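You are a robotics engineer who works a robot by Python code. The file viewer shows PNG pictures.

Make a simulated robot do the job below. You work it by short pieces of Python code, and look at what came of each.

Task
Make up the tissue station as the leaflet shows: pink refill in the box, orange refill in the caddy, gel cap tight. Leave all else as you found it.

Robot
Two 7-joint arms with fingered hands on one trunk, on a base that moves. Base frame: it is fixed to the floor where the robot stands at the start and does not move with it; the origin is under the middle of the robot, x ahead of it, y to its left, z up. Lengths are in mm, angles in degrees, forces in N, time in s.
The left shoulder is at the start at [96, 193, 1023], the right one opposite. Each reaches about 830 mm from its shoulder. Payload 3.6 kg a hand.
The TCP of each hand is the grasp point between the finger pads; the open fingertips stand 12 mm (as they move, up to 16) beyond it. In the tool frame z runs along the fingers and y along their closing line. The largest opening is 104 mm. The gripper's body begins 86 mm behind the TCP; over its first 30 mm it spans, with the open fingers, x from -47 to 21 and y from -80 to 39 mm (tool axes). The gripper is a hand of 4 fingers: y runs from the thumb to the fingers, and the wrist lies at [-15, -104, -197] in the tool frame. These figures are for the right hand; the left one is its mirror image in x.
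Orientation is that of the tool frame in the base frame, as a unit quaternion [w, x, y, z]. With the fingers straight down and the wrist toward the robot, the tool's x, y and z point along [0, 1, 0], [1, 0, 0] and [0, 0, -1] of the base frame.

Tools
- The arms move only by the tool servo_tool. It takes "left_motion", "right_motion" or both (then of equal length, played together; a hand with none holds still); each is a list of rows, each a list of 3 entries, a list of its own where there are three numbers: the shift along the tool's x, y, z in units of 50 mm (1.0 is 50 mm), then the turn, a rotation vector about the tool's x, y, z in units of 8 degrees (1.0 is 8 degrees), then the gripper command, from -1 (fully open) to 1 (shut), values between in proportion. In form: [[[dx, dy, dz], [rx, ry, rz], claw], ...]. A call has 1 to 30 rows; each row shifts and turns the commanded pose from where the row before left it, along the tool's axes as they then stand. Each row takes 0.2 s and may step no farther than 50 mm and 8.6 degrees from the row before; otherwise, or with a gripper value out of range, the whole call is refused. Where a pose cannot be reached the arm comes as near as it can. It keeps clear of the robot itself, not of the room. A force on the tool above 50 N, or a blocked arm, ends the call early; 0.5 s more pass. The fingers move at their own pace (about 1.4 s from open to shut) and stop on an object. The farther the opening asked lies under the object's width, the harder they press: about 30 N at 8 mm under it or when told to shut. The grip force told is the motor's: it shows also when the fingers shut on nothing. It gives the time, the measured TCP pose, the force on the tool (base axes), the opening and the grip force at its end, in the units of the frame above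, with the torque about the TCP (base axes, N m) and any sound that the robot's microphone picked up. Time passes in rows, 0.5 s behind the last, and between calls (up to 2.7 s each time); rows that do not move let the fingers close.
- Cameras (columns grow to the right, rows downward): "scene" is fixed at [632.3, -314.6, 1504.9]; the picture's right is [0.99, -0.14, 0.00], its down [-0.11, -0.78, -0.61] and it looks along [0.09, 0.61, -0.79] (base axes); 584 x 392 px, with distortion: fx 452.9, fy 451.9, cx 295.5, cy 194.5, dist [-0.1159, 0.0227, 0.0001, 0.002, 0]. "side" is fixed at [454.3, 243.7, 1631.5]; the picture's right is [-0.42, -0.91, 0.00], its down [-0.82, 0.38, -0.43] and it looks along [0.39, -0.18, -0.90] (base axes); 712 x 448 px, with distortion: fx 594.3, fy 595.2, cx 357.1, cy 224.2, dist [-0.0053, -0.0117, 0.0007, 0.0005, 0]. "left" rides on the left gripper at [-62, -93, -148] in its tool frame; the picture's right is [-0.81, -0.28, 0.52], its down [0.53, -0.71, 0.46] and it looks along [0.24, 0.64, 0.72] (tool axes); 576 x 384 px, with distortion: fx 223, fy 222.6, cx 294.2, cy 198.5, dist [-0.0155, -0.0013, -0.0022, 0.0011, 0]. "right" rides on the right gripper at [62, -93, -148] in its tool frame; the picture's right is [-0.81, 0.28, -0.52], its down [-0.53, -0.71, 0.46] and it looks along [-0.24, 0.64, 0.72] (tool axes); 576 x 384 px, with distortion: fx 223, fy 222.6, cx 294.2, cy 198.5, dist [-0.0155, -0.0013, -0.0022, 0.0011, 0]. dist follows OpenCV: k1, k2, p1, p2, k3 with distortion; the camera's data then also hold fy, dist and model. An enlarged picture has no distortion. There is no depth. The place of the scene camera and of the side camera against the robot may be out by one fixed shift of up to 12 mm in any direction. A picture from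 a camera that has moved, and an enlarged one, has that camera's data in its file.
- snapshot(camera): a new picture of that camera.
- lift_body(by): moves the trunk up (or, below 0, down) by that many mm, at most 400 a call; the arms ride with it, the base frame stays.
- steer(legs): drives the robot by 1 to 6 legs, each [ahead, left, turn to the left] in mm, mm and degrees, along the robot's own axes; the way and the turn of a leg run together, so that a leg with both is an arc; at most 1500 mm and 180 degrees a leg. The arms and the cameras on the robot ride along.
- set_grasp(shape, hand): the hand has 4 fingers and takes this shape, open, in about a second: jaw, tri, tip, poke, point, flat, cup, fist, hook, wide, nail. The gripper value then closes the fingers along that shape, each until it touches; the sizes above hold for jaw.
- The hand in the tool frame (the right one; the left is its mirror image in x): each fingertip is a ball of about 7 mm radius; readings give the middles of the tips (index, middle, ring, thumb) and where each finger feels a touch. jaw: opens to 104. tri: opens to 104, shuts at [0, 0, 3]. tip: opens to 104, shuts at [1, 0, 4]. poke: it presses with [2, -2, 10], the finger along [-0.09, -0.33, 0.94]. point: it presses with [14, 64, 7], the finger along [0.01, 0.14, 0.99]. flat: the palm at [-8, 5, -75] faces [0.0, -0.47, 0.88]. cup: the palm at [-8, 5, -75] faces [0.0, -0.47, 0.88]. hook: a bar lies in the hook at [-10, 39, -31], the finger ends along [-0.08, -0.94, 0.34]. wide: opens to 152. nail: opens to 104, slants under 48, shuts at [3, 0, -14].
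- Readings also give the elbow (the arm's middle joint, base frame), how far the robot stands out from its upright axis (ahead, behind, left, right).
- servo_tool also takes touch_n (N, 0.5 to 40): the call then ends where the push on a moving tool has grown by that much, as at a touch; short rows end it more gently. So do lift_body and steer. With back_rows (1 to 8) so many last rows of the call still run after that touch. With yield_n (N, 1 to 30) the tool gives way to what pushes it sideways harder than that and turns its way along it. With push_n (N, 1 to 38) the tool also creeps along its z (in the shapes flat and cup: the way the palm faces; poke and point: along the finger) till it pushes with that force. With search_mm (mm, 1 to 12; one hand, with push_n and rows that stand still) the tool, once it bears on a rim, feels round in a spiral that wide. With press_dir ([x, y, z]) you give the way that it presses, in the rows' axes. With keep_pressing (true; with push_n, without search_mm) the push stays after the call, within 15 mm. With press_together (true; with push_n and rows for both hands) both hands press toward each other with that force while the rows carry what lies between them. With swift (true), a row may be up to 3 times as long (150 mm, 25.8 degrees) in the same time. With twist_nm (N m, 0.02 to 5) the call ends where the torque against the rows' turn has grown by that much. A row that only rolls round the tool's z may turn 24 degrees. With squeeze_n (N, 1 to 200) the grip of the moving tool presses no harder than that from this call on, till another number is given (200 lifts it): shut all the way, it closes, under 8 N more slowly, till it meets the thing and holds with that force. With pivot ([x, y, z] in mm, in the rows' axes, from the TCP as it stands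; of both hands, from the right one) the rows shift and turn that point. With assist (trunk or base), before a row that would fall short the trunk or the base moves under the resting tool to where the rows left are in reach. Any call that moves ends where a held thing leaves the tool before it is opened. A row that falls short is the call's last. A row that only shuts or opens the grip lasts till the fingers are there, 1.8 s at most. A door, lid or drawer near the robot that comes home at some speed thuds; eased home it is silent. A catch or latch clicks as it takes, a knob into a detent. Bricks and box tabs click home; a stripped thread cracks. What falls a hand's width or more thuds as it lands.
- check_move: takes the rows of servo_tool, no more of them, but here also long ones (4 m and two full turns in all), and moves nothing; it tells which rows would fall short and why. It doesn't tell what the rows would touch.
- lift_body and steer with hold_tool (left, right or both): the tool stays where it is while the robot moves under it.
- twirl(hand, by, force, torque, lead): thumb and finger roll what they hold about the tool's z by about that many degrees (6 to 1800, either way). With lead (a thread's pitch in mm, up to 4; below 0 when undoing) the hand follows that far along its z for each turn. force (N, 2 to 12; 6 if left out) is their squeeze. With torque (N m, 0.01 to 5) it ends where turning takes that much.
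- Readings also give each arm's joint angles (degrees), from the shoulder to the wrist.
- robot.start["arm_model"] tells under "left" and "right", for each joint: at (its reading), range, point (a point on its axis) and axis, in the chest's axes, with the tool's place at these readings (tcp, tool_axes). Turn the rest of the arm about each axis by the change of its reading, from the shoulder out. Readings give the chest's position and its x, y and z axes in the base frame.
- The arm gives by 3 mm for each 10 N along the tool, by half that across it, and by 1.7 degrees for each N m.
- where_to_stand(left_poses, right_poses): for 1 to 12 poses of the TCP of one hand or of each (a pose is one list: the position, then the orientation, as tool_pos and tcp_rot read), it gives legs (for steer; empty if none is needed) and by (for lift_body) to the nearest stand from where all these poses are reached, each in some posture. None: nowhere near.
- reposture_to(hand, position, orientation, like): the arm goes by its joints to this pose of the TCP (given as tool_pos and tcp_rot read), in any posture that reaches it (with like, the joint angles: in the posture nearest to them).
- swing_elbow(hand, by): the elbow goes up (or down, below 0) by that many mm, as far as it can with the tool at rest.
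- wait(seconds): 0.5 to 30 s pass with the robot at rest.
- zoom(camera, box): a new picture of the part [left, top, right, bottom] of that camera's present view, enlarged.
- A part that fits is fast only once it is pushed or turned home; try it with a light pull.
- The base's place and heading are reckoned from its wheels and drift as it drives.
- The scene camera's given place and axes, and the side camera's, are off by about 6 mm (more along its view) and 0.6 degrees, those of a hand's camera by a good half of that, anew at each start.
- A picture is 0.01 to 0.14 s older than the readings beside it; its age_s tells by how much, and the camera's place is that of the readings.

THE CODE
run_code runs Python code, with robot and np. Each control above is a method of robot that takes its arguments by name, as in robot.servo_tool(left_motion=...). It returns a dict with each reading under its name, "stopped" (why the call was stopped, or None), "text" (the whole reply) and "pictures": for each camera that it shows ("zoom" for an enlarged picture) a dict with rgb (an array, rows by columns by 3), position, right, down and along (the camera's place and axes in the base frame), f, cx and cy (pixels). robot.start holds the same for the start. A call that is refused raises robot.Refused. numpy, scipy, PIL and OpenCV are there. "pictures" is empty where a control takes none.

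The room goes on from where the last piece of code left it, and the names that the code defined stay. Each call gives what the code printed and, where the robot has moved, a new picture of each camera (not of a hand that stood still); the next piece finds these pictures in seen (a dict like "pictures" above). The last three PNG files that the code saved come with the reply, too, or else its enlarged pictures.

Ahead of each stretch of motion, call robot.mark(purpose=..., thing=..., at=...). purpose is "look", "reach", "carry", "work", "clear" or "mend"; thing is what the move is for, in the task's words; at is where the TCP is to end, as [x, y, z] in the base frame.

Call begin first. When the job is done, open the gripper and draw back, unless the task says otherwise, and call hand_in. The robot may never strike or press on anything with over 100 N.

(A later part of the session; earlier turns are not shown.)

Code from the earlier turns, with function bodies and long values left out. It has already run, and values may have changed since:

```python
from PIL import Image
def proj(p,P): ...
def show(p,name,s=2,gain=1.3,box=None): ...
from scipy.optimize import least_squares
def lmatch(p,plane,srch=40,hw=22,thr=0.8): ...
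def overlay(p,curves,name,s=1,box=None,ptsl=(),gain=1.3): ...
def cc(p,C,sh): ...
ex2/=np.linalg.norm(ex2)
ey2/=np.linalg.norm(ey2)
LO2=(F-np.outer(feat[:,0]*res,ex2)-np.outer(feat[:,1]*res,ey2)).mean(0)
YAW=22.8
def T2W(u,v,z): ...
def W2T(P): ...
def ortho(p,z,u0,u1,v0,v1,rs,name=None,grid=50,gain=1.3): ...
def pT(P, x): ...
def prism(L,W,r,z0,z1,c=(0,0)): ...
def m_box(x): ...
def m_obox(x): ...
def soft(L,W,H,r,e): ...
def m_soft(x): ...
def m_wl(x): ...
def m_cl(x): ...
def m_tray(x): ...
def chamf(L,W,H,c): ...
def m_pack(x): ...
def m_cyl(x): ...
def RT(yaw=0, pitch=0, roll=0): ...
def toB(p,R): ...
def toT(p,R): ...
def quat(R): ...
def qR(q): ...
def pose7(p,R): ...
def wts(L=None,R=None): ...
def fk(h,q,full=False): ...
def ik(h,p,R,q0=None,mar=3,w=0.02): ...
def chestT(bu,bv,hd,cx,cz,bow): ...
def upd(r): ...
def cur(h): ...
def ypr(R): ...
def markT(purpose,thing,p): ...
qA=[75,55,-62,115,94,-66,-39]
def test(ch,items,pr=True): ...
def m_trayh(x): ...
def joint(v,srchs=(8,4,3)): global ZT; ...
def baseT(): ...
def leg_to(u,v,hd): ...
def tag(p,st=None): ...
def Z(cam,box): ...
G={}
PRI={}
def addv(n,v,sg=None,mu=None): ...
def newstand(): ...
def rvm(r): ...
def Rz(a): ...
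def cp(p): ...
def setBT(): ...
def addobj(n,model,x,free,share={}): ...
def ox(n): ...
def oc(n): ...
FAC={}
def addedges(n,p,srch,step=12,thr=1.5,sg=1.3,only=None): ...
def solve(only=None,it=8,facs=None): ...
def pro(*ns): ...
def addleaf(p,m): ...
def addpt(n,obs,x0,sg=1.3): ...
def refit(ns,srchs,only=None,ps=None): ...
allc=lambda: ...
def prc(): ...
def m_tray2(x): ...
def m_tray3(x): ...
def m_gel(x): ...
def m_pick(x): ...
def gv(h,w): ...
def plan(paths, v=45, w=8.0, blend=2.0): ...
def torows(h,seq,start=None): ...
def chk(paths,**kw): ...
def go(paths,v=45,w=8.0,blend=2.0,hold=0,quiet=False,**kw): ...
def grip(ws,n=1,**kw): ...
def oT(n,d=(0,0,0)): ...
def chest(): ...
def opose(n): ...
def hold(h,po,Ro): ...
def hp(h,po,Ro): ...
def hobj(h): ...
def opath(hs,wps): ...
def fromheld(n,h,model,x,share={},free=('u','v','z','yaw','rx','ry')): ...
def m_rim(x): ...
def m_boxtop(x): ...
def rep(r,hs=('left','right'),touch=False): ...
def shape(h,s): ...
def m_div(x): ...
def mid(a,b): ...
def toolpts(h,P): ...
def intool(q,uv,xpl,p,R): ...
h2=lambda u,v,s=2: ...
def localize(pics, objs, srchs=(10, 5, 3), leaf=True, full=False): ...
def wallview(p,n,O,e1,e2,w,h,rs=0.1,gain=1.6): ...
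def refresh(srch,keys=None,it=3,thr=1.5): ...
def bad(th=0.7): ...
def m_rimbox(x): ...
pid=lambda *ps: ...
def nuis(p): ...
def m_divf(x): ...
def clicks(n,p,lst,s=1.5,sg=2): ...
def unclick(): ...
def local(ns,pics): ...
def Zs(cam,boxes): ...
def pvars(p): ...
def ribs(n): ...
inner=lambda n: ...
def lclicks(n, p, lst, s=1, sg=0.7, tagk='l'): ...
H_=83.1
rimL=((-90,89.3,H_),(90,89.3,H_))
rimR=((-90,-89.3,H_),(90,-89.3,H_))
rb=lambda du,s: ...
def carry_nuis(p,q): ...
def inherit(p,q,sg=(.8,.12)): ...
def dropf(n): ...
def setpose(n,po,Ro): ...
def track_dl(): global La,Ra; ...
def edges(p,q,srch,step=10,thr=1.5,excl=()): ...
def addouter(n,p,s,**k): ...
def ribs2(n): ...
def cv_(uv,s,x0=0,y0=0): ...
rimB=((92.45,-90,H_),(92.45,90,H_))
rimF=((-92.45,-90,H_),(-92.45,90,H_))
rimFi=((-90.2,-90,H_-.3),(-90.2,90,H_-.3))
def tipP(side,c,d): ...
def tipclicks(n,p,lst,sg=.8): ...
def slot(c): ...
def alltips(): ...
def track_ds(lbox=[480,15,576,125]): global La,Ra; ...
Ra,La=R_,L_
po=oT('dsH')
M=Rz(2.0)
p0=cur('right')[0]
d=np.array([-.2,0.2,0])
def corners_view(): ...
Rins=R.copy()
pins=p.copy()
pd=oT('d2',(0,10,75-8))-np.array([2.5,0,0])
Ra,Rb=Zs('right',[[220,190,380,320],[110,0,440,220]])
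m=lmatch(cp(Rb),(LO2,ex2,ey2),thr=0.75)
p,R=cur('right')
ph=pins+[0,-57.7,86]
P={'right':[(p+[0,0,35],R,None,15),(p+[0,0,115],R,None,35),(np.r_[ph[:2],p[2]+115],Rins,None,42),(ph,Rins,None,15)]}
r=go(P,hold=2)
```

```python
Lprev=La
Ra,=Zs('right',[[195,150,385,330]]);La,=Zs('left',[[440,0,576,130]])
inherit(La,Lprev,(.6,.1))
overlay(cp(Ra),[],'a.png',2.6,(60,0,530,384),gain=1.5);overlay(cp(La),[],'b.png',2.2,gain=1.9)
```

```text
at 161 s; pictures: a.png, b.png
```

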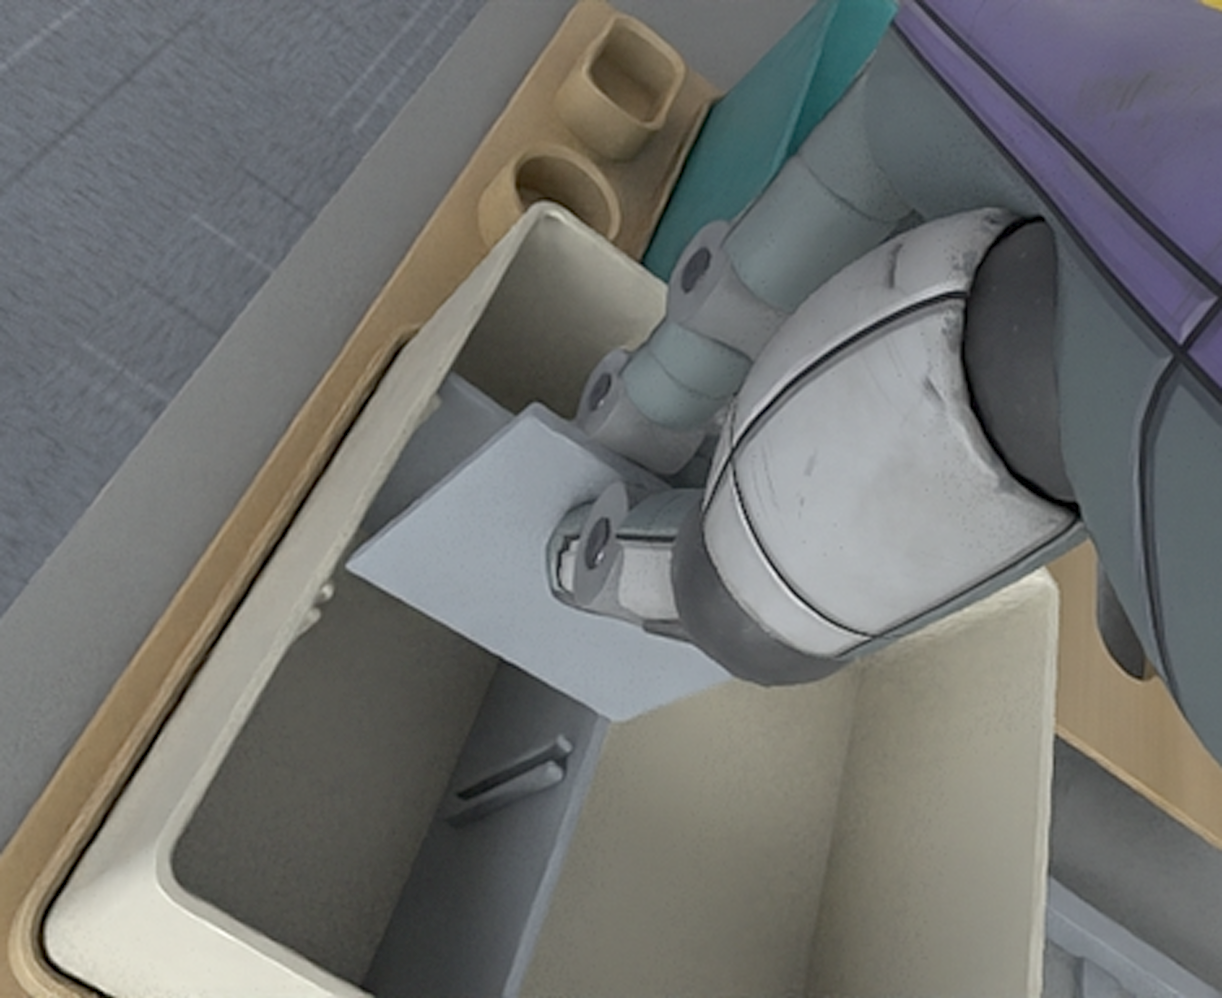

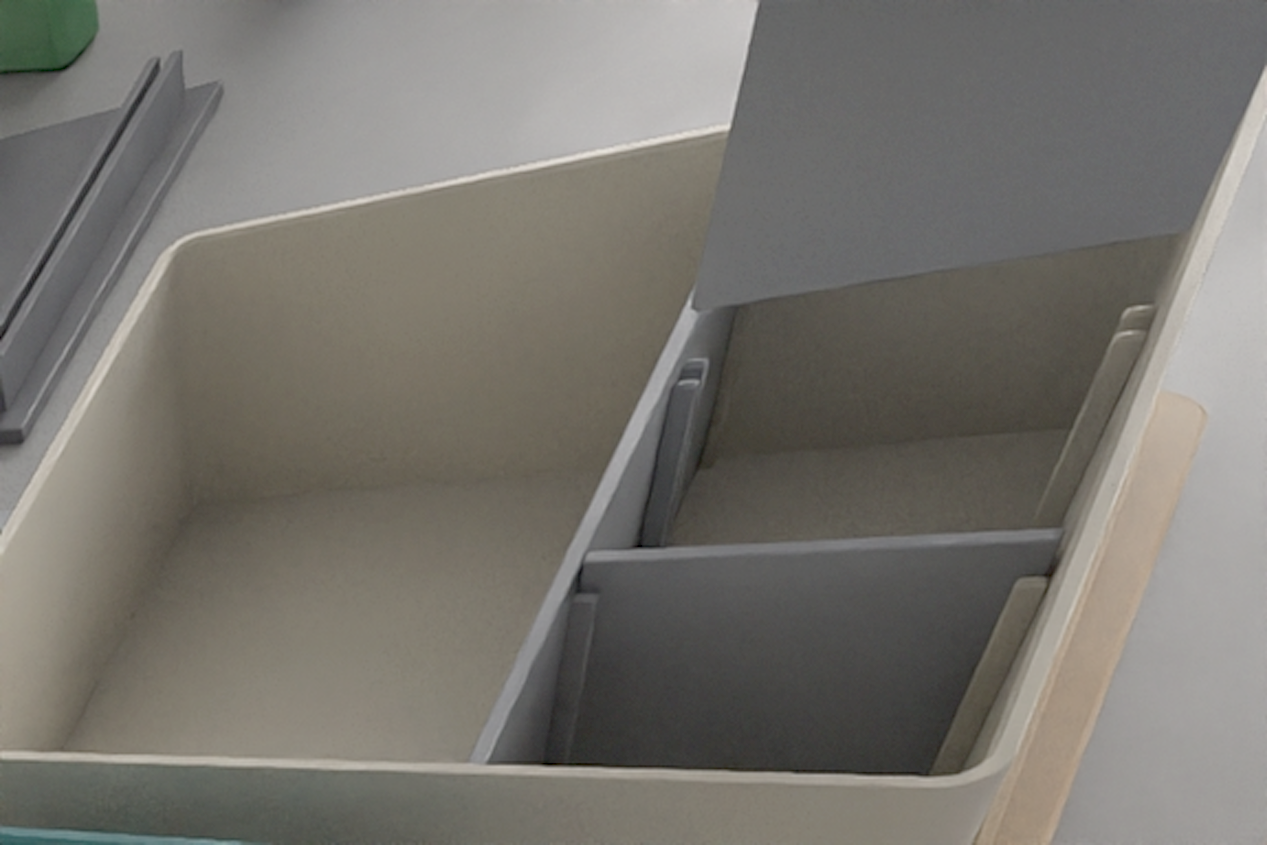

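```python
rimRi=((-90,-87.2,H_-.2),(90,-87.2,H_-.2))
addobj('cad5',m_rimbox,ox('cad4'),['u','v','z','yaw'],{k:'cad.'+k for k in 'LWH'})
for k,s in (('u',.5),('v',.5),('z',.2),('yaw',.3)): PRI['cad5.'+k]=(G['cad4.'+k],s)
lclicks('cad5',Ra,[(L,cv_(uv,2.6,60)) for L,uv in [(rimL,(565,207)),(rimL,(660,279)),(rimB,(1059,620)),(rimB,(1044,990)),(rimFi,(470,335)),(rimFi,(200,800)),(rimRi,(200,897)),(rimRi,(340,990))]],1,.7)
lclicks('cad5',La,[(L,cv_(uv,2.2)) for L,uv in [(rimR,(210,229)),(rimR,(725,125)),(rimL,(20,759)),(rimL,(930,785)),(rimB,(150,272)),(rimB,(10,520)),(rimF,(1255,140)),(rimF,(1020,745))]],1,1)
tipclicks('cad5',Ra,[(a,cv_(uv,2.6,60)) for a,uv in [(('b',-1,1),(563,743)),(('b',-1,-1),(555,769)),(('f',-1,1),(327,591)),(('f',-1,-1),(314,615)),(('f',1,-1),(435,401))]],.6)
tipclicks('cad5',La,[(a,cv_(uv,2.2)) for a,uv in [(('b',-1,-1),(700,362)),(('b',-1,1),(693,382)),(('f',-1,-1),(1130,309)),(('f',-1,1),(1124,333)),(('b',1,1),(590,597)),(('f',1,1),(1025,579))]],.6)
dropf('dsH');hold('right',oT('cad4',(-57.4,-29,88)),Rz(90));setpose('dsH',*hobj('right'));PRI['dsH.W']=(62.2,.3)
clicks('dsH',Ra,[(a,cv_(uv,2.6,60)) for a,uv in [((-1.5,31.1,0),(347,568)),((-1.5,-31.1,0),(615,723)),((-1.5,31.1,73),(531,414)),((1.5,31.1,73),(536,402))]],1,.6)
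clicks('dsH',La,[(a,cv_(uv,2.2)) for a,uv in [((1.5,-31.1,0),(696,311)),((1.5,31.1,0),(1190,231))]],1,.8)
lclicks('dsH',La,[(((0,-31.1,0),(0,-31.1,73)),cv_((759,2),2.2)),(((1.5,31.1,0),(1.5,31.1,73)),cv_((1265,65),2.2))],1,1)
solve(lambda v:local(['cad5','dsH'],[Ra,La])(v) or v=='rib.dv',it=8);pro('cad5','dsH');print(G['rib.dv'],nuis(Ra),nuis(La),[F['r'].round(1) for k,F in FAC.items() if k[0][:5] in('cad5_','dsH','dsH_l')])
def slot(c,n='cad5'):
    t=oT(n,(-57.4,c*G['rib.c']+G['rib.dv']/2,3));return t,Rz(ox(n)['yaw']+90+np.degrees(G['rib.dv']/58))
print(slot(-1)[0],ox('cad5')['yaw']+90+np.degrees(G['rib.dv']/58))
```

```text
cad5 {'u': '624.8±0.1', 'v': '151.4±0.3', 'z': '767.7±0.2', 'yaw': '-0.0±0.1', 'L': '184.9±0.2', 'W': '178.5±0.2', 'H': '83.1±0.3'} []
dsH {'u': '566.5±0.1', 'v': '124.9±0.3', 'z': '855.9±0.3', 'yaw': '92.9±0.4', 'rx': '-0.1±0.2', 'ry': '-3.6±0.4', 'W': '62.2±0.3'} [('ri', 8, 0.5), ('le', 4, 0.5)]
-0.4325364735487133 [-0.97938324  1.80294995 -0.75247269] [ 1.30727991  1.3639122  -0.27994541] [array([ 1.5,  1. ,  0.4, -1.4, -0.7, -0.3,  3.4, -2.6]), array([-0.7,  0.2,  0.4,  0.4, -0.1,  0.5,  1. ,  0.9]), array([ 2.1, -0.4,  0.9,  0.3,  0.8, -1.6, -0.3, -0.7,  0.3,  0.6]), array([-1.5, -1.2, -3.7, -0.5,  3.6,  2.7,  0.9,  2.7,  0. , -4.6,  3.2,
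       -0.2]), array([-1. , -0.9,  1.2,  1.5, -0.8,  1.2,  0.5, -1.4]), array([-2.9,  0.7,  1.4, -0.3]), array([-0.2,  1. ])]
[567.40475494 122.32505471 770.70672302] 89.56695029103403
at 161 s; pictures: none, as the robot has not moved
```

```python
hold('right',*opose('dsH'));tsR,Rs=slot(-1)
r=go(opath(['right'],[(tsR+[0,0,82],Rs,None,4),(tsR+[0,0,70],Rs,None,4)]),w=2,blend=0.5,hold=1,touch_n=3);print(r['right_fingertips'])
def zoom_at(cam,P,half):
    # zoom on a table-frame point
    h=cam
    q=cp(tag(dict(robot.snapshot(camera=cam)['pictures'][cam],cam=cam)));uv=proj(q,Rz(YAW)@np.array(P,float))
    if cam=='scene':
        x,y=(uv-[q['cx'],q['cy']])/q['f'];r2=x*x+y*y;k=1-.1159*r2+.0227*r2*r2;uv=np.array([x*k*q['f']+q['cx'],y*k*q['f']+q['cy']])
    Hh,Ww=q['rgb'].shape[:2];hx,hy=half,half*Hh/Ww
    cx=np.clip(uv[0],hx,Ww-hx);cy=np.clip(uv[1],hy,Hh-hy)
    return Z(cam,[cx-hx,cy-hy,cx+hx,cy+hy])
def corners_view(c):
    Pb,Pf=oT('cad5',(-28,c*29,71)),oT('cad5',(-87,c*29,71))
    qs=[[zoom_at(cam,P,28) for P in (Pb,Pf)] for cam in('right','left')]
    Image.fromarray(np.vstack([np.hstack([overlay(q,[],None,1,gain=1.7) for q in row]) for row in qs])).save('a.png')
corners_view(-1)
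```

```text
t 164.9 stopped: None
  right [556.5 124.9 907.7] ypr [91.4  1.6  0. ] F [ 0.7 -0.2  0.2] M [-0.   -0.01  0.03] w 0.0 g 14.2 q [105, 50, -82, 126, 92, -56, -20]
[[5.2, 3.4, 4.0], [-11.4, 5.5, 3.8], [-27.2, 2.6, 0.5], [-0.9, -9.0, 2.4]]
at 166 s; pictures: scene, right, side, a.png
```

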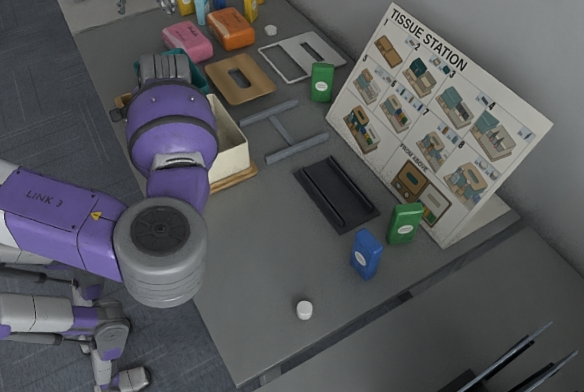

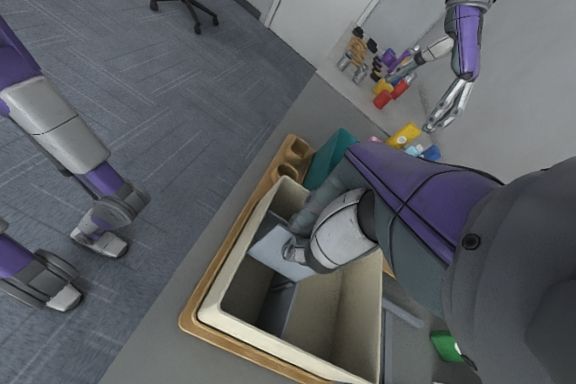

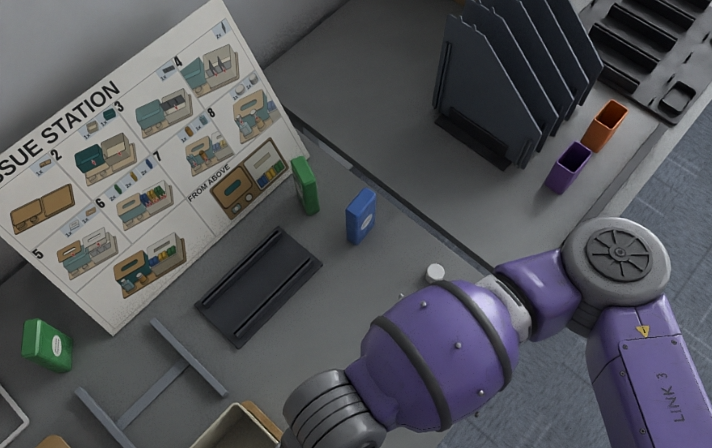

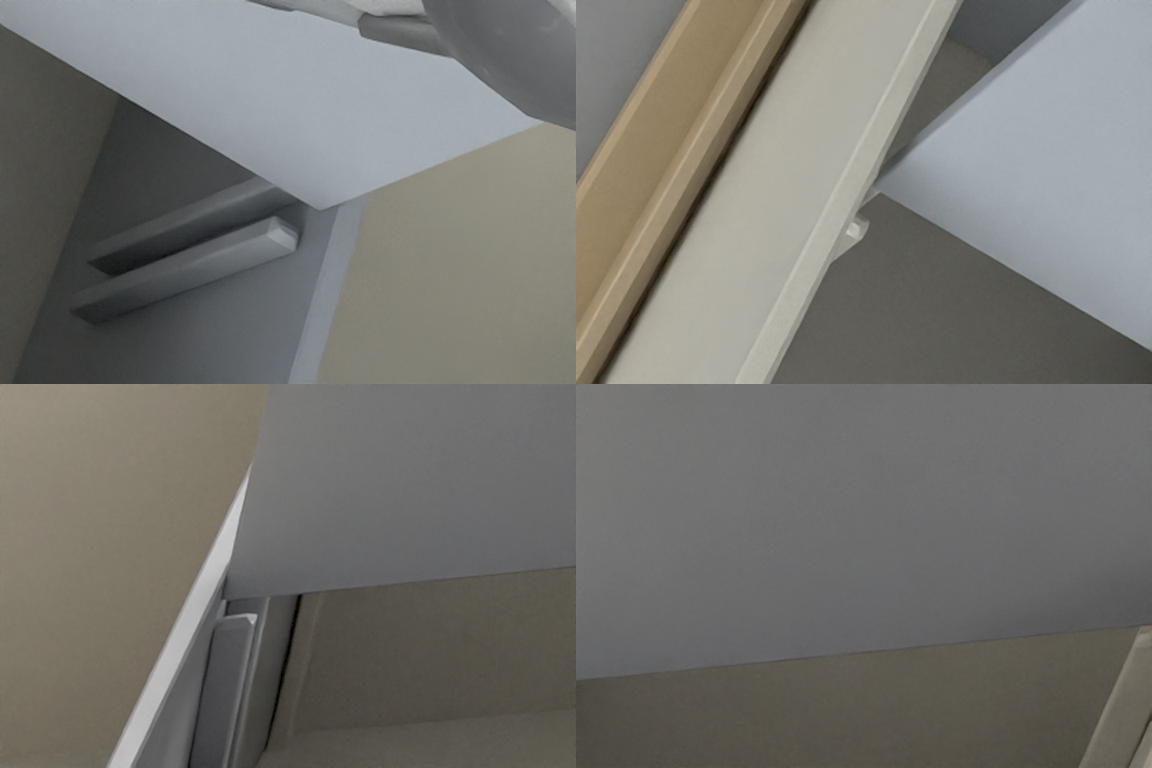

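```python
def corners_q(c):
    Pb,Pf=oT('cad5',(-28,c*29,71)),oT('cad5',(-87,c*29,71))
    return [[zoom_at(cam,P,28) for P in (Pb,Pf)] for cam in('right','left')]
def end_off(qR_,qL_,side,c,tipR,lineR,tipL,lineL):
    x=ox('cad5');out=[]
    def f(w):
        r=[]
        for q,d,tip,line,face in((qR_,-1,tipR,lineR,-1.5),(qL_,1,tipL,lineL,1.5)):
            q=cp(q);T=np.array(tipP(side,c,d));sh_=np.array(tip)-proj(q,pT([T],x))[0]
            P=[T[0],T[1]-3*d+w[0]+face,T[2]+w[1]];a,b=np.array(line,float);uv=proj(q,pT([P],x))[0]+sh_
            r.append(((b-a)[0]*(uv-a)[1]-(b-a)[1]*(uv-a)[0])/np.linalg.norm(b-a))
        return r
    return least_squares(f,[0,2]).x
qs=corners_q(-1)
Image.fromarray(np.vstack([np.hstack([overlay(q,[],None,1,gain=1.7) for q in row]) for row in qs])).save('a.png')
print('back dv,h',end_off(qs[0][0],qs[1][0],'b',-1,(277,228),[(0,27),(321,210)],(250,617-384),[(226,600-384),(576,567-384)]))
print('front dv,h',end_off(qs[0][1],qs[1][1],'f',-1,(853-576,229),[(877-576,191),(576,350)],(1145-576,631-384),[(0,680-384),(570,625-384)]))
```

```text
back dv,h [1.41629037 2.78641327]
front dv,h [2.4810719  1.52234143]
at 168 s; pictures: a.png
```

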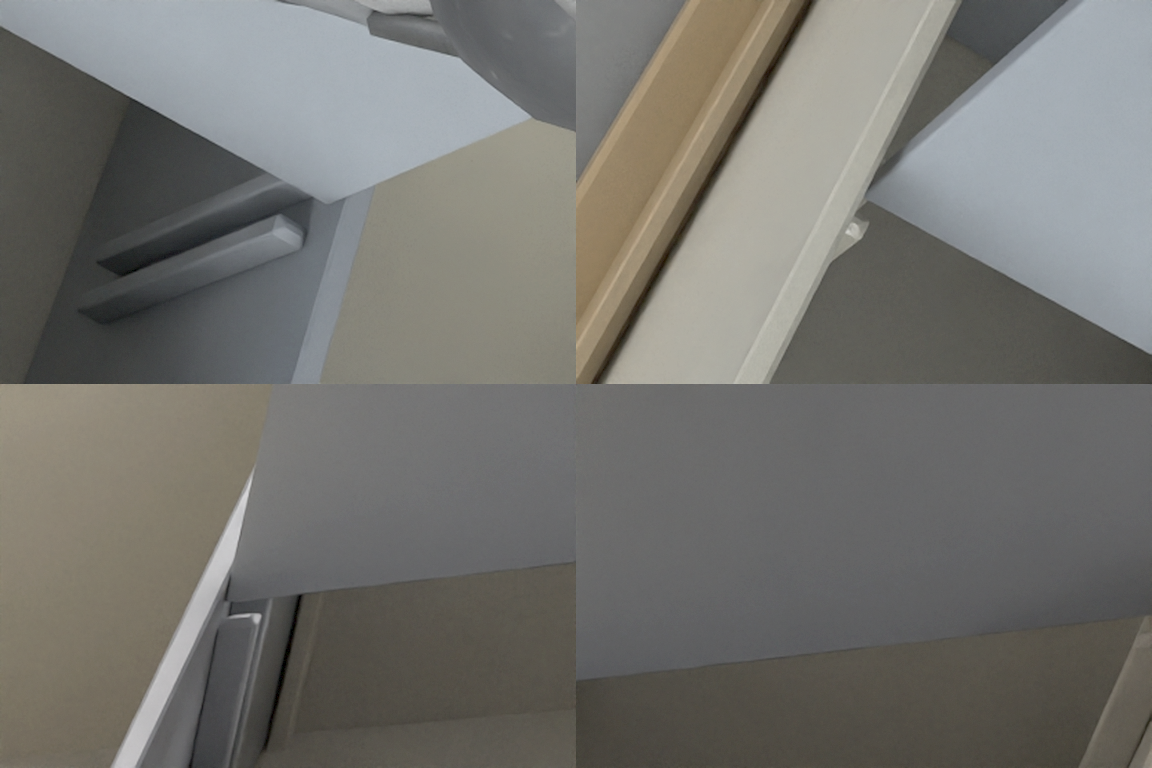

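```python
b=end_off(qs[0][0],qs[1][0],'b',-1,(282,227),[(0,27),(331,204)],(256,617-384),[(231,602-384),(576,562-384)])
f_=end_off(qs[0][1],qs[1][1],'f',-1,(853-576,230),[(869-576,200),(576,355)],(1146-576,634-384),[(0,680-384),(574,615-384)]);print(b,f_)
po=hobj('right')[0];hold('right',po,np.eye(3));M=Rz(np.degrees((f_[0]-b[0])/58));p0=cur('right')[0]
d=np.array([0,-(b[0]+f_[0])/2,0])
r=go(opath(['right'],[(po+d,M,None,1),(po+d+[0,0,-10],M,None,2.5),(po+d+[0,0,-75],M,None,5)]),w=1.5,blend=0,hold=1,touch_n=5);print('went',(cur('right')[0]-p0).round(1))
qs=corners_q(-1)
Image.fromarray(np.vstack([np.hstack([overlay(q,[],None,1,gain=1.7) for q in row]) for row in qs])).save('a.png')
```

```text
[1.98487258 3.0290185 ] [1.06848255 2.10618448]
t 174.6 stopped: stopped in row 20 (right hand): the force on the tool changed by as much as was asked; the commanded pose now 
  right [559.5 124.5 837.6] ypr [90.5  1.5  0.3] F [ 0.6 -1.1  2.1] M [-0.01 -0.01  0.03] w 0.0 g 13.6 q [98, 49, -87, 122, 84, -50, -22]
went [  3.1  -0.4 -70.1]
at 175 s; pictures: scene, right, side, a.png
```

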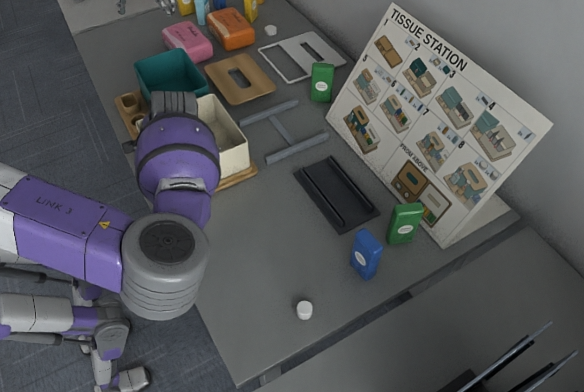

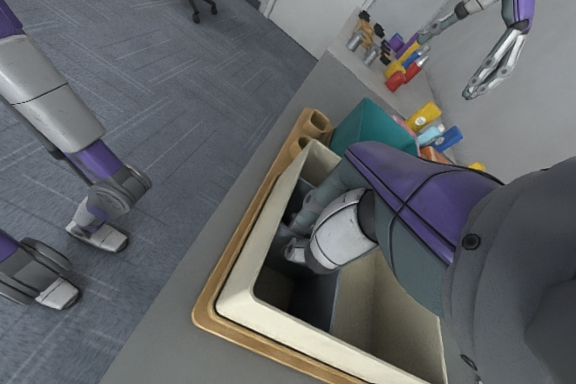

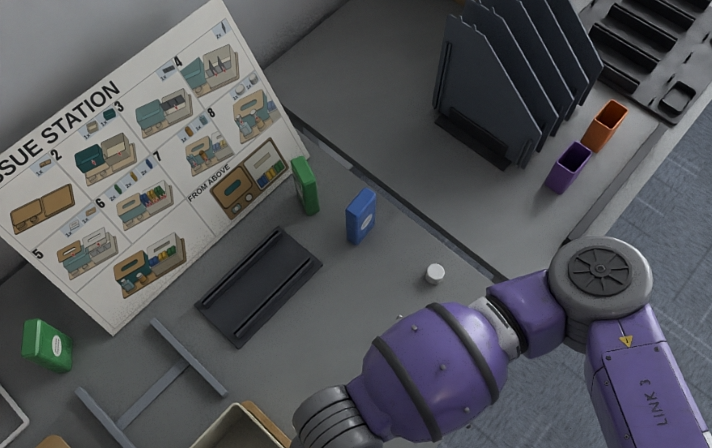

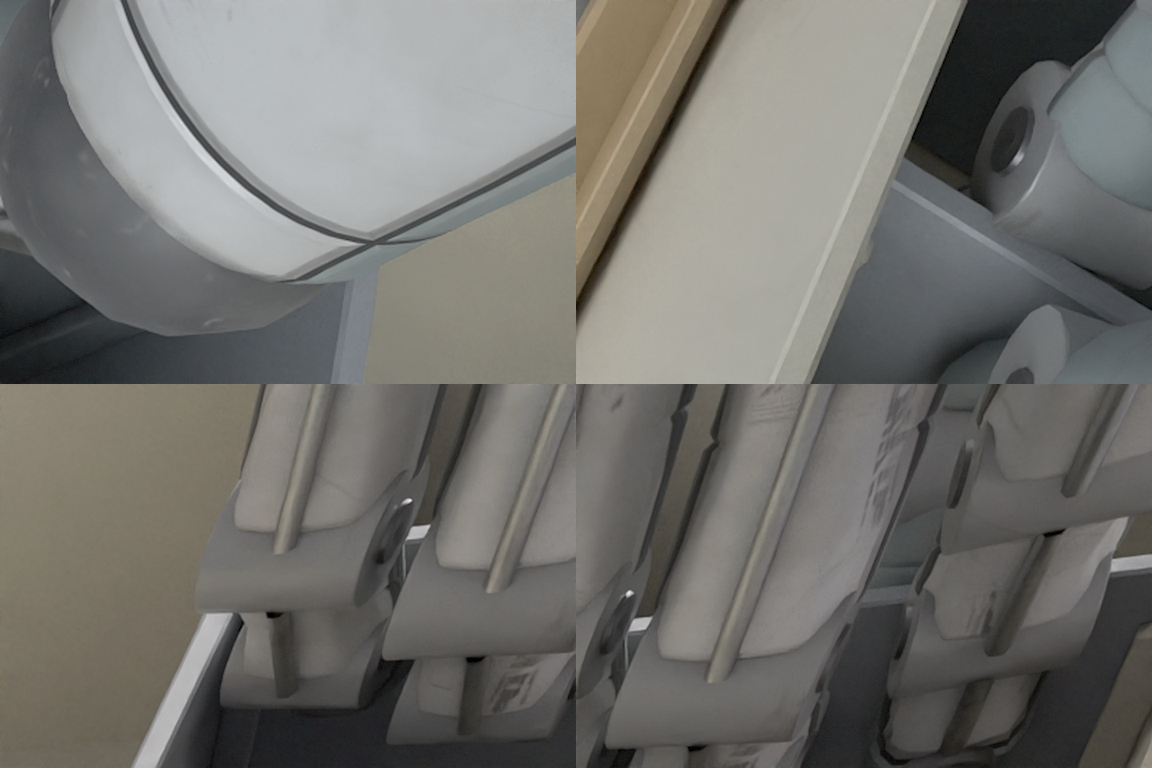

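```python
p,R=cur('right');markT('clear','short divider',(640,-60,980))
r=grip({'right':14})
r=go({'right':[(p+[0,0,55],R,16,25),((640,-60,980),RT(25),104)]})
Sa=Z('scene',[125,85,255,190]);show(Sa,'a.png',1.3)
def wts(L=None,R=None):
    kw={}
    if L: kw['left_poses']=[pose7(*a) for a in L]
    if R: kw['right_poses']=[pose7(*a) for a in R]
    r=robot.where_to_stand(**kw);u,v,h=baseT()
    if r.get('legs') is None: print('none',r['text'][:100]);return
    for a,l,t in r['legs']:
        d=Rz(h+t/2)@[a,l,0];u+=d[0];v+=d[1];h+=t
    print('stand %.0f %.0f %.0f'%(u,v,h),'by',r['by'])
ref=[((767,600,790),RT(3)),((654,395,850),RT(0,0,25)),((903,600,790),RT(-2)),((658,190,850),RT(0,0,25)),((658,190,930),RT(0,0,25))]
wood=[((786,347,775),RT()),((613,355,858),RT()),((613,355,900),RT())]
white=[((1022,365,765),RT()),((623,152,853),RT()),((623,152,900),RT())]
pock=[((567,222,868),RT()),((567,140,868),RT()),((567,140,975),RT()),((567,222,975),RT())]
lp=[((997,615,855),RT(41)),((938,725,855),RT(-85)),((841,751,855),RT(3))]
wts(ref+wood);wts(ref+wood+white);wts(None,white);wts(pock+lp);wts(lp+[((1067,701,815),RT(20,20))]);wts(None,[((567,82,868),RT()),((567,222,975),RT()),((978,188,855),RT(-39)),((888,-237,855),RT(-22)),((787,-255,855),RT(-85))])
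```

```text
t 176.7 stopped: None
  right [558.2 124.  837.7] ypr [90.5  1.5  0.3] F [ 0.1 -0.4  0.2] M [ 0.01 -0.01  0.03] w 14.9 g 0.1 q [98, 49, -87, 122, 84, -50, -22]
t 179.8 stopped: None
  right [638.9 -59.5 981.8] ypr [25.3  0.1  0.1] F [-0.5 -0.3  0.5] M [-0.01 -0.01  0.  ] w 96.0 g 0.1 q [111, 75, -73, 130, 75, -65, 32]
stand 188 307 -0 by -200.0
stand 186 157 -30 by -300.0
stand 264 457 15 by -300.0
stand 339 456 -30 by 0.0
stand 488 380 -0 by 0.0
stand 263 307 30 by -300.0
at 181 s; pictures: scene, right, side, a.png
```

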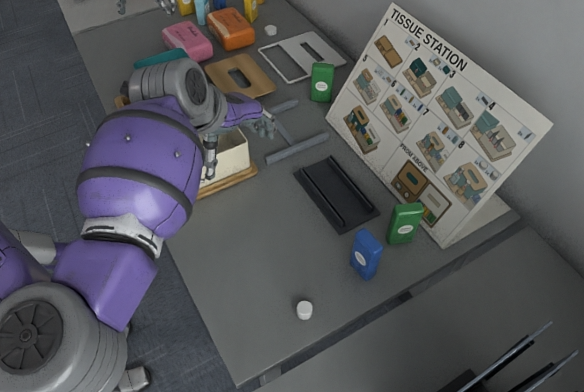

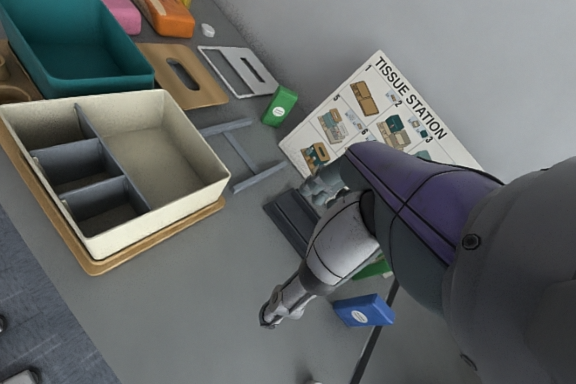

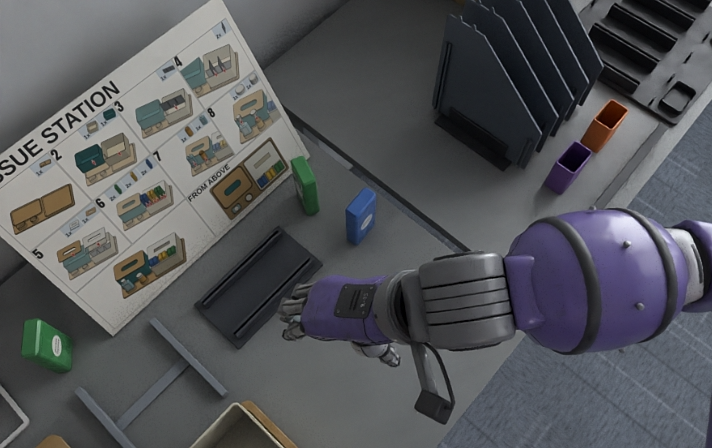

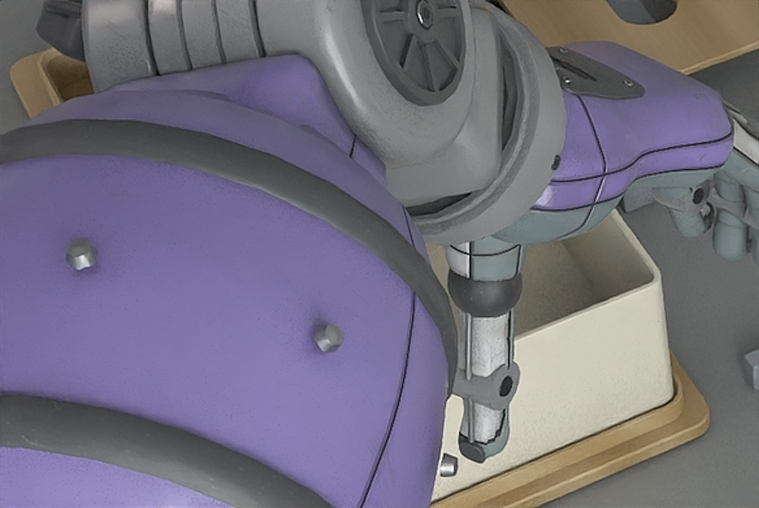

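```python
def chL(u,v,h,L): return chestT(u,v,h,79.8-.175*L,1034.7+.93*L,36.8-.0546*L)
more=[((978,188,855),RT(-39)),((567,82,868),RT()),((567,82,975),RT()),((1067,701,815),RT(0)),((1013,521,768),RT(0)),((866,678,830),RT(45)),((552,398,850),RT(-90)),((552,314,830),RT(-90))]
allL=[('left',*a) for a in ref+wood+white+pock+lp+more]
for b in [(300,450,-30,130),(300,450,-30,60),(290,420,-25,60),(300,400,-20,100),(310,430,-30,100)]:
    ch=chL(*b);res_=[]
    for h,p,R in allL:
        q,e=ik(h,ch[1].T@(np.array(p)-ch[0]),ch[1].T@R,qA);res_.append((e,q))
    print(b,'fail',[(allL[i][1],round(e)) for i,(e,q) in enumerate(res_) if e>1],'J4 min/max',int(min(q[3] for e,q in res_)),int(max(q[3] for e,q in res_)),'J6',int(min(q[5] for e,q in res_)),'J2',int(min(q[1] for e,q in res_)),'J7',int(max(q[6] for e,q in res_)))
test(chL(300,430,-28,80),allL)
```

```text
(300, 450, -30, 130) fail [((613, 355, 858), 19), ((613, 355, 900), 29), ((623, 152, 853), 22), ((567, 222, 868), 25), ((567, 140, 868), 49), ((567, 82, 868), 60), ((552, 398, 850), 79), ((552, 314, 830), 27)] J4 min/max 58 140 J6 -111 J2 -19 J7 164
(300, 450, -30, 60) fail [((767, 600, 790), 37), ((613, 355, 858), 38), ((613, 355, 900), 39), ((552, 398, 850), 108), ((552, 314, 830), 56)] J4 min/max 64 140 J6 -109 J2 -19 J7 159
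(290, 420, -25, 60) fail [((767, 600, 790), 17), ((613, 355, 858), 47), ((613, 355, 900), 47), ((552, 398, 850), 99), ((552, 314, 830), 55)] J4 min/max 51 140 J6 -111 J2 -19 J7 156
(300, 400, -20, 100) fail [((613, 355, 858), 42), ((613, 355, 900), 48), ((567, 82, 868), 14), ((567, 82, 975), 11), ((552, 398, 850), 85), ((552, 314, 830), 43)] J4 min/max 44 140 J6 -111 J2 -19 J7 157
(310, 430, -30, 100) fail [((767, 600, 790), 21), ((613, 355, 858), 46), ((613, 355, 900), 53), ((552, 398, 850), 108), ((552, 314, 830), 59)] J4 min/max 61 140 J6 -102 J2 -19 J7 166
left (767, 600, 790) err 22 [ 73. 102. -77. 141.  25. -59.  99.] elbow [ 592.  845. 1132.]
left (654, 395, 850) err 0 [ 146.   12. -124.  140.   84.  -98.  143.] elbow [ 740.  461. 1205.]
left (903, 600, 790) err 0 [ 44.  92. -36. 118.  41. -52.  75.] elbow [ 631.  826. 1100.]
left (658, 190, 850) err 0 [ 138.  -12. -116.   93.   88. -102.  120.] elbow [ 680.  345. 1166.]
left (658, 190, 930) err 0 [ 150.  -10. -111.   95.   97. -103.  115.] elbow [ 668.  362. 1227.]
left (786, 347, 775) err 0 [106.  46. -98. 127.  34. -96. 112.] elbow [ 759.  636. 1026.]
left (613, 355, 858) err 45 [ 146.    7. -118.  141.   78.  -93.  161.] elbow [ 728.  435. 1209.]
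left (613, 355, 900) err 48 [ 152.   11. -110.  141.   87.  -94.  154.] elbow [ 724.  462. 1241.]
left (1022, 365, 765) err 0 [ 98.  42. -75.  76.  38. -68.  70.] elbow [ 756.  617. 1000.]
left (623, 152, 853) err 0 [ 135.   -6. -109.  108.   73.  -96.  142.] elbow [ 700.  365. 1158.]
left (623, 152, 900) err 0 [ 143.   -5. -105.  109.   80.  -96.  140.] elbow [ 695.  374. 1197.]
left (567, 222, 868) err 0 [ 142.   -7. -107.  126.   82.  -98.  159.] elbow [ 689.  365. 1192.]
left (567, 140, 868) err 0 [ 138.  -15. -105.  106.   79.  -99.  147.] elbow [ 666.  333. 1168.]
left (567, 140, 975) err 0 [ 153.  -11.  -96.  105.   93. -100.  140.] elbow [ 652.  361. 1249.]
left (567, 222, 975) err 0 [ 156.   -1.  -94.  124.   97. -100.  149.] elbow [ 677.  406. 1267.]
left (997, 615, 855) err 0 [109.  73. -81.  95.  49. -88.  94.] elbow [ 704.  761. 1074.]
left (938, 725, 855) err 0 [ 64.  81. -28.  58. 118. -86. -86.] elbow [ 655.  806. 1059.]
left (841, 751, 855) err 0 [ 79. 122. -76. 122.  59. -31.  60.] elbow [ 507.  854. 1202.]
left (978, 188, 855) err 0 [105.  24. -66.  66.  51. -65.  29.] elbow [ 764.  515. 1021.]
left (567, 82, 868) err 0 [ 128.  -20. -100.   90.   70. -106.  136.] elbow [ 650.  310. 1121.]
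left (567, 82, 975) err 0 [ 150.  -19.  -96.   89.   90. -101.  132.] elbow [ 628.  328. 1228.]
left (1067, 701, 815) err 0 [ 75.  73. -41.  68.  64. -52.  23.] elbow [ 680.  777. 1032.]
left (1013, 521, 768) err 0 [ 78.  63. -54.  90.  41. -63.  59.] elbow [703. 737. 997.]
left (866, 678, 830) err 0 [ 32. 105. -25. 125.  52. -75. 119.] elbow [ 630.  818. 1167.]
left (552, 398, 850) err 104 [ 144.   60. -134.  141.   78.  -30.   15.] elbow [ 736.  710. 1144.]
left (552, 314, 830) err 56 [ 134.   35. -122.  141.   47.  -43.   60.] elbow [ 774.  577. 1135.]
at 181 s; pictures: none, as the robot has not moved
```

```python
pp=oT('pink',(0,-5,53.8-14));yp=ox('pink')['yaw']
markT('reach','pink refill',pp)
r=go({'left':[(pp+[0,0,55],RT(yp),104)]},hold=1)
def look(cam,spec,srchs=(12,6,3),free=(),name='a.png',s_=1.0):
    # spec: [(centre point, half size px, [objects])]; fits this pose's offset (and the free objects)
    ps=[zoom_at(cam,P,hf) for P,hf,_ in spec]
    for p in ps[1:]: p['pid']=ps[0]['pid']
    for s in srchs:
        for p,(_,_,ns) in zip(ps,spec):
            for n in ns: addedges(n,p,s)
        solve(local(list(free),ps[:1]),it=3)
    print('nuis',nuis(ps[0]).round(1),np.round([G[f"p{ps[0]['pid']}.{i}"] for i in(3,4,5)],2),[(k[0],len(F['r']),round(float((abs(F['r'])<1).mean()),2)) for k,F in FAC.items() if any(F.get('p') is p for p in ps) and 'r' in F])
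    if name: Image.fromarray(np.hstack([overlay(cp(p),sum([oc(n) for n in ns],[]),None,s_) for p,(_,_,ns) in zip(ps,spec)])).save(name)
    return ps
ps=look('left',[(oT('pink',(0,0,27)),130,['pink','org']),(oT('wl'),110,['wl','cl']),(oT('box3',(0,0,50)),110,['box3'])])
p,R=cur('left');print(R.T@(oT('pink',(0,0,53.8))-p-nuis(ps[0])))
```

```text
t 182.6 stopped: None
  left [766.5 551.3 851.3] ypr [ 2.9 -0.1 -0.2] F [1.5 0.8 0.2] M [0.04 0.01 0.01] w 97.7 g 0.0 q [62, 58, -26, 90, 52, -65, 19]
nuis [ 3.1  1.4 -1.4] [ 0.1  -0.03 -0.12] [('pink', 81, 0.84), ('org', 27, 0.74), ('wl', 133, 0.65), ('cl', 117, 0.97)]
[ 6.40668357 -3.21716769 38.45371151]
at 183 s; pictures: scene, left, side, a.png
```

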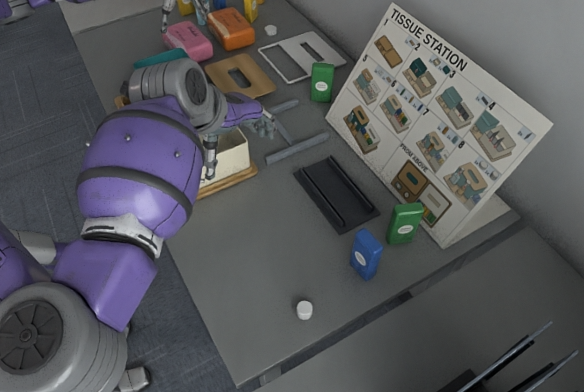

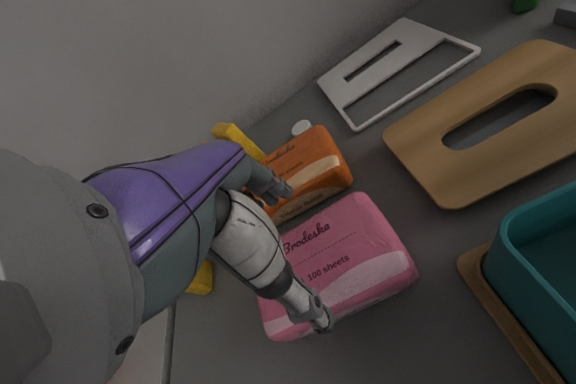

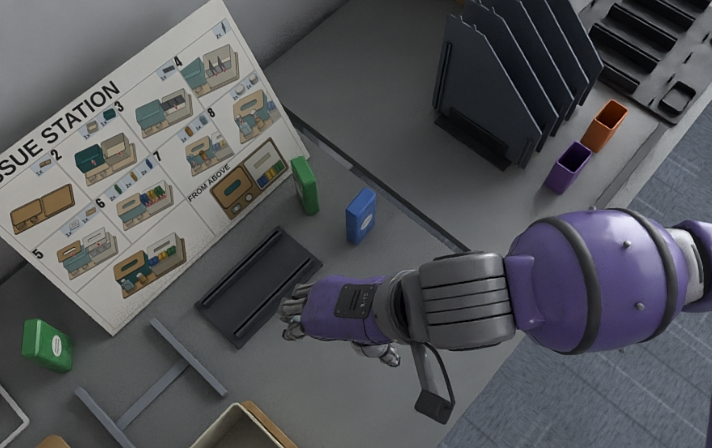

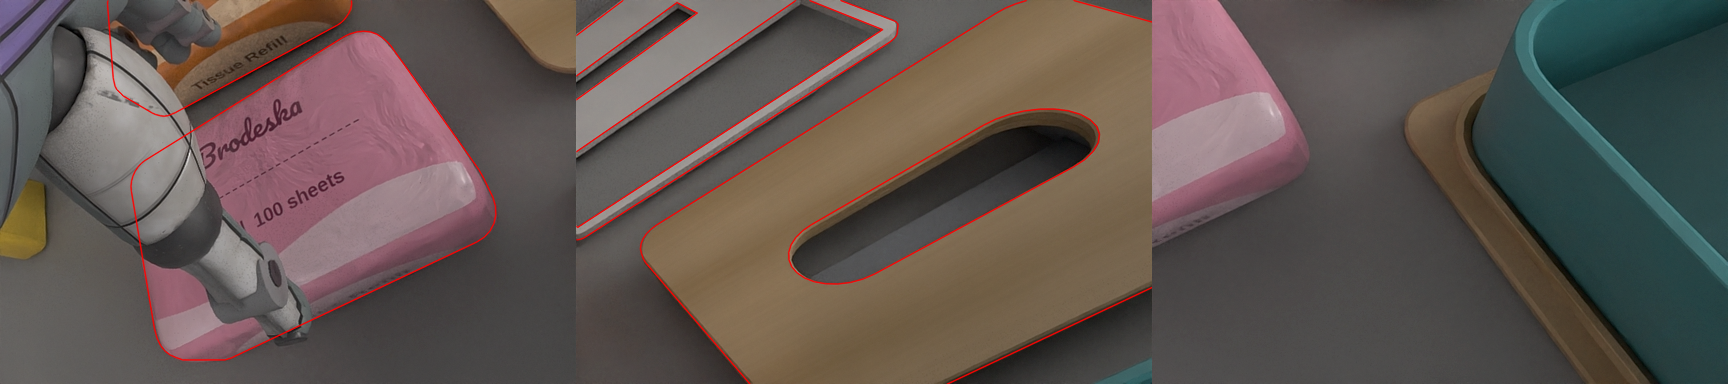

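```python
nz=nuis(ps[0])
r=shape('left','wide')
pp=oT('pink',(0,-5,53.8-13))-nz
r=go({'left':[(pp+[0,0,35],RT(yp),112,7),(pp,RT(yp),112,12)]},blend=1);print(r['left_fingertips'])
if np.linalg.norm(r['left_ft_force'])<3:
    r=grip({'left':0},squeeze_n=18);rep(r,[],True);print(r['left_fingertips'])
```

```text
t 186.1 stopped: None
  left [766.5 551.2 851.4] ypr [ 2.8 -0.1 -0.1] F [ 0.3 -0.3  0.1] M [-0.01 -0.03 -0.02] w 150.1 g 0.1 q [62, 58, -26, 90, 52, -65, 19]
[[-6.1, 82.1, -13.1], [10.5, 80.7, -11.4], [28.4, 80.9, -14.6], [0.3, -82.5, -13.8]]
t 187.9 stopped: None
  left [761.6 554.4 800.3] ypr [ 2.8 -0.2 -0.1] F [-0.7  0.3 -0.5] M [ 0.02 -0.02  0.03] w 109.6 g 0.0 q [57, 56, -26, 87, 50, -58, 18]
[[-6.0, 59.3, 2.4], [11.1, 60.2, 2.1], [27.0, 62.2, -1.4], [-0.3, -57.2, 1.6]]
t 189.1 stopped: None
  left [761.8 554.3 800.1] ypr [ 2.8 -0.  -0.2] F [-0.3  0.4  0.1] M [-0.04 -0.04  0.  ] w 90.8 g 0.0 q [57, 56, -26, 87, 50, -58, 18]
t 189.1 stopped: None
[[-5.6, 53.9, 4.2], [10.9, 49.7, 4.9], [27.1, 49.5, -0.1], [-1.1, -54.9, 2.2]]
at 189 s; pictures: scene, left, side
```

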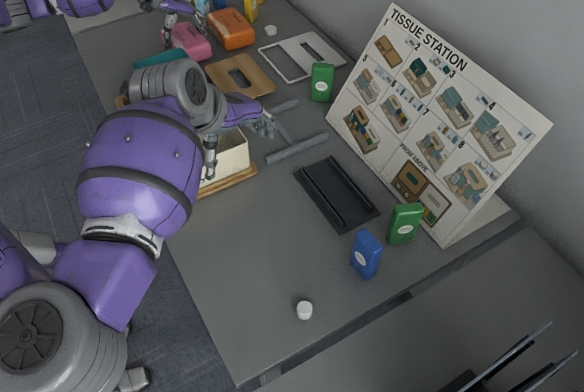

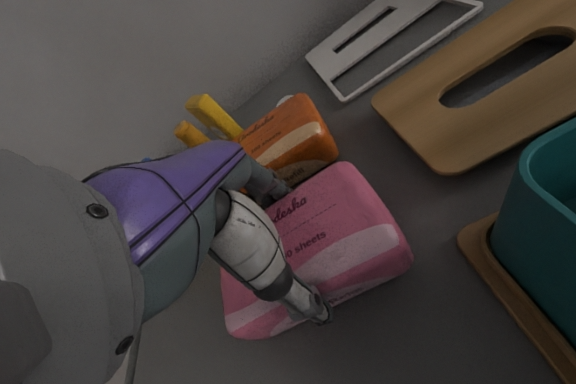

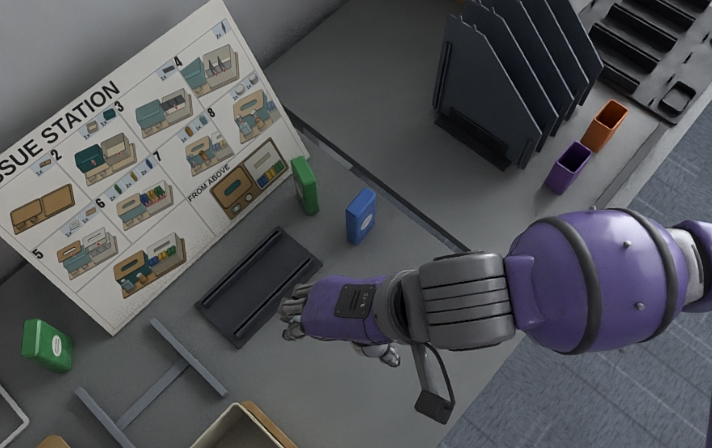

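```python
r=grip({'left':0},n=2,squeeze_n=18);rep(r,[],True);print(r['left_fingertips'])
La=Z('left',[200,140,430,350]);show(La,'a.png',1.3)
```

```text
t 189.9 stopped: None
  left [761.7 554.4 800.2] ypr [ 2.8 -0.1 -0.1] F [ 0.1 -0.6  0.3] M [ 0.01 -0.01  0.  ] w 86.9 g 16.7 q [57, 56, -26, 87, 50, -58, 18]
t 189.9 stopped: None
[[-5.9, 50.5, 5.4], [11.0, 49.4, 2.6], [27.1, 49.5, -0.1], [-2.1, -47.6, 3.0]]
at 190 s; pictures: scene, side, a.png
```

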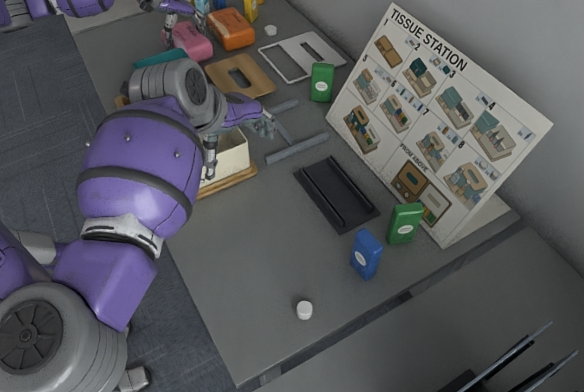

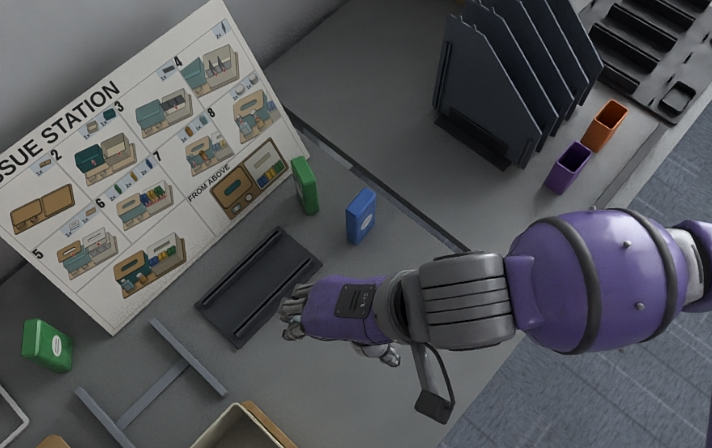

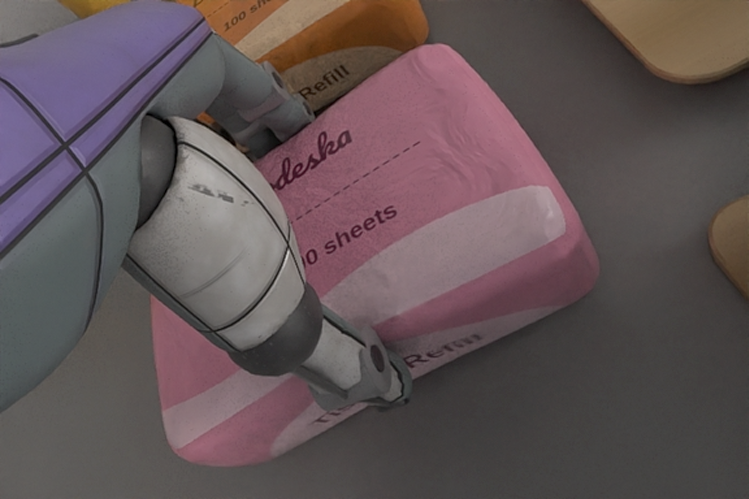

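```python
p,R=cur('left');bc=oT('box3');rimz=bc[2]+87.8
pt=np.array([bc[0]-1.5,bc[1]-5-1.5,rimz]);Rp=RT(0,9)
P={'left':[(p+[0,0,30],R,None,12),(p+[0,0,130],R,None,30),(np.r_[pt[:2],p[2]+130],Rp,None,35),(pt+[0,0,52],Rp,None,15)]}
c=chk(P)
markT('carry','pink refill',pt-[0,0,18]);r=go(P,hold=1);print(r['left_fingertips'])
ps=look('left',[(oT('box3',(0,0,60)),170,['box3']),(oT('cad5',(0,0,60)),100,['cad5'])],srchs=(8,4,3))
p,R=cur('left');print('box rim centre in tool',R.T@(oT('box3',(0,0,87.8))-p-nuis(ps[0])), p+nuis(ps[0])-oT('box3',(0,0,87.8)))
```

```text
17 rows; every row is in reach
left fingertips at the last pose, as now bent (base frame): [[519.0, 587.0, 910.0], [512.0, 602.0, 912.0], [506.0, 617.0, 915.0], [428.0, 553.0, 896.0]]
t 193.8 stopped: None
  left [655.3 346.5 906.5] ypr [ 0.4  8.9 -0.1] F [-0.5 -0.9 -0.4] M [-0.    0.02 -0.01] w 86.8 g 17.5 q [57, 53, -33, 138, 27, -89, 55]
[[-5.9, 50.5, 5.4], [10.4, 48.9, 3.1], [27.6, 49.9, 0.5], [-2.1, -47.6, 3.0]]
nuis [-0.5  2.1 -1. ] [ 0.25 -0.03 -0.19] [('box3', 77, 0.78), ('cad5', 41, 0.76)]
box rim centre in tool [ 6.7823093  -8.05806598 49.71674724] [ 0.30962913 -6.64937269 50.38230915]
at 194 s; pictures: scene, left, side, a.png
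```

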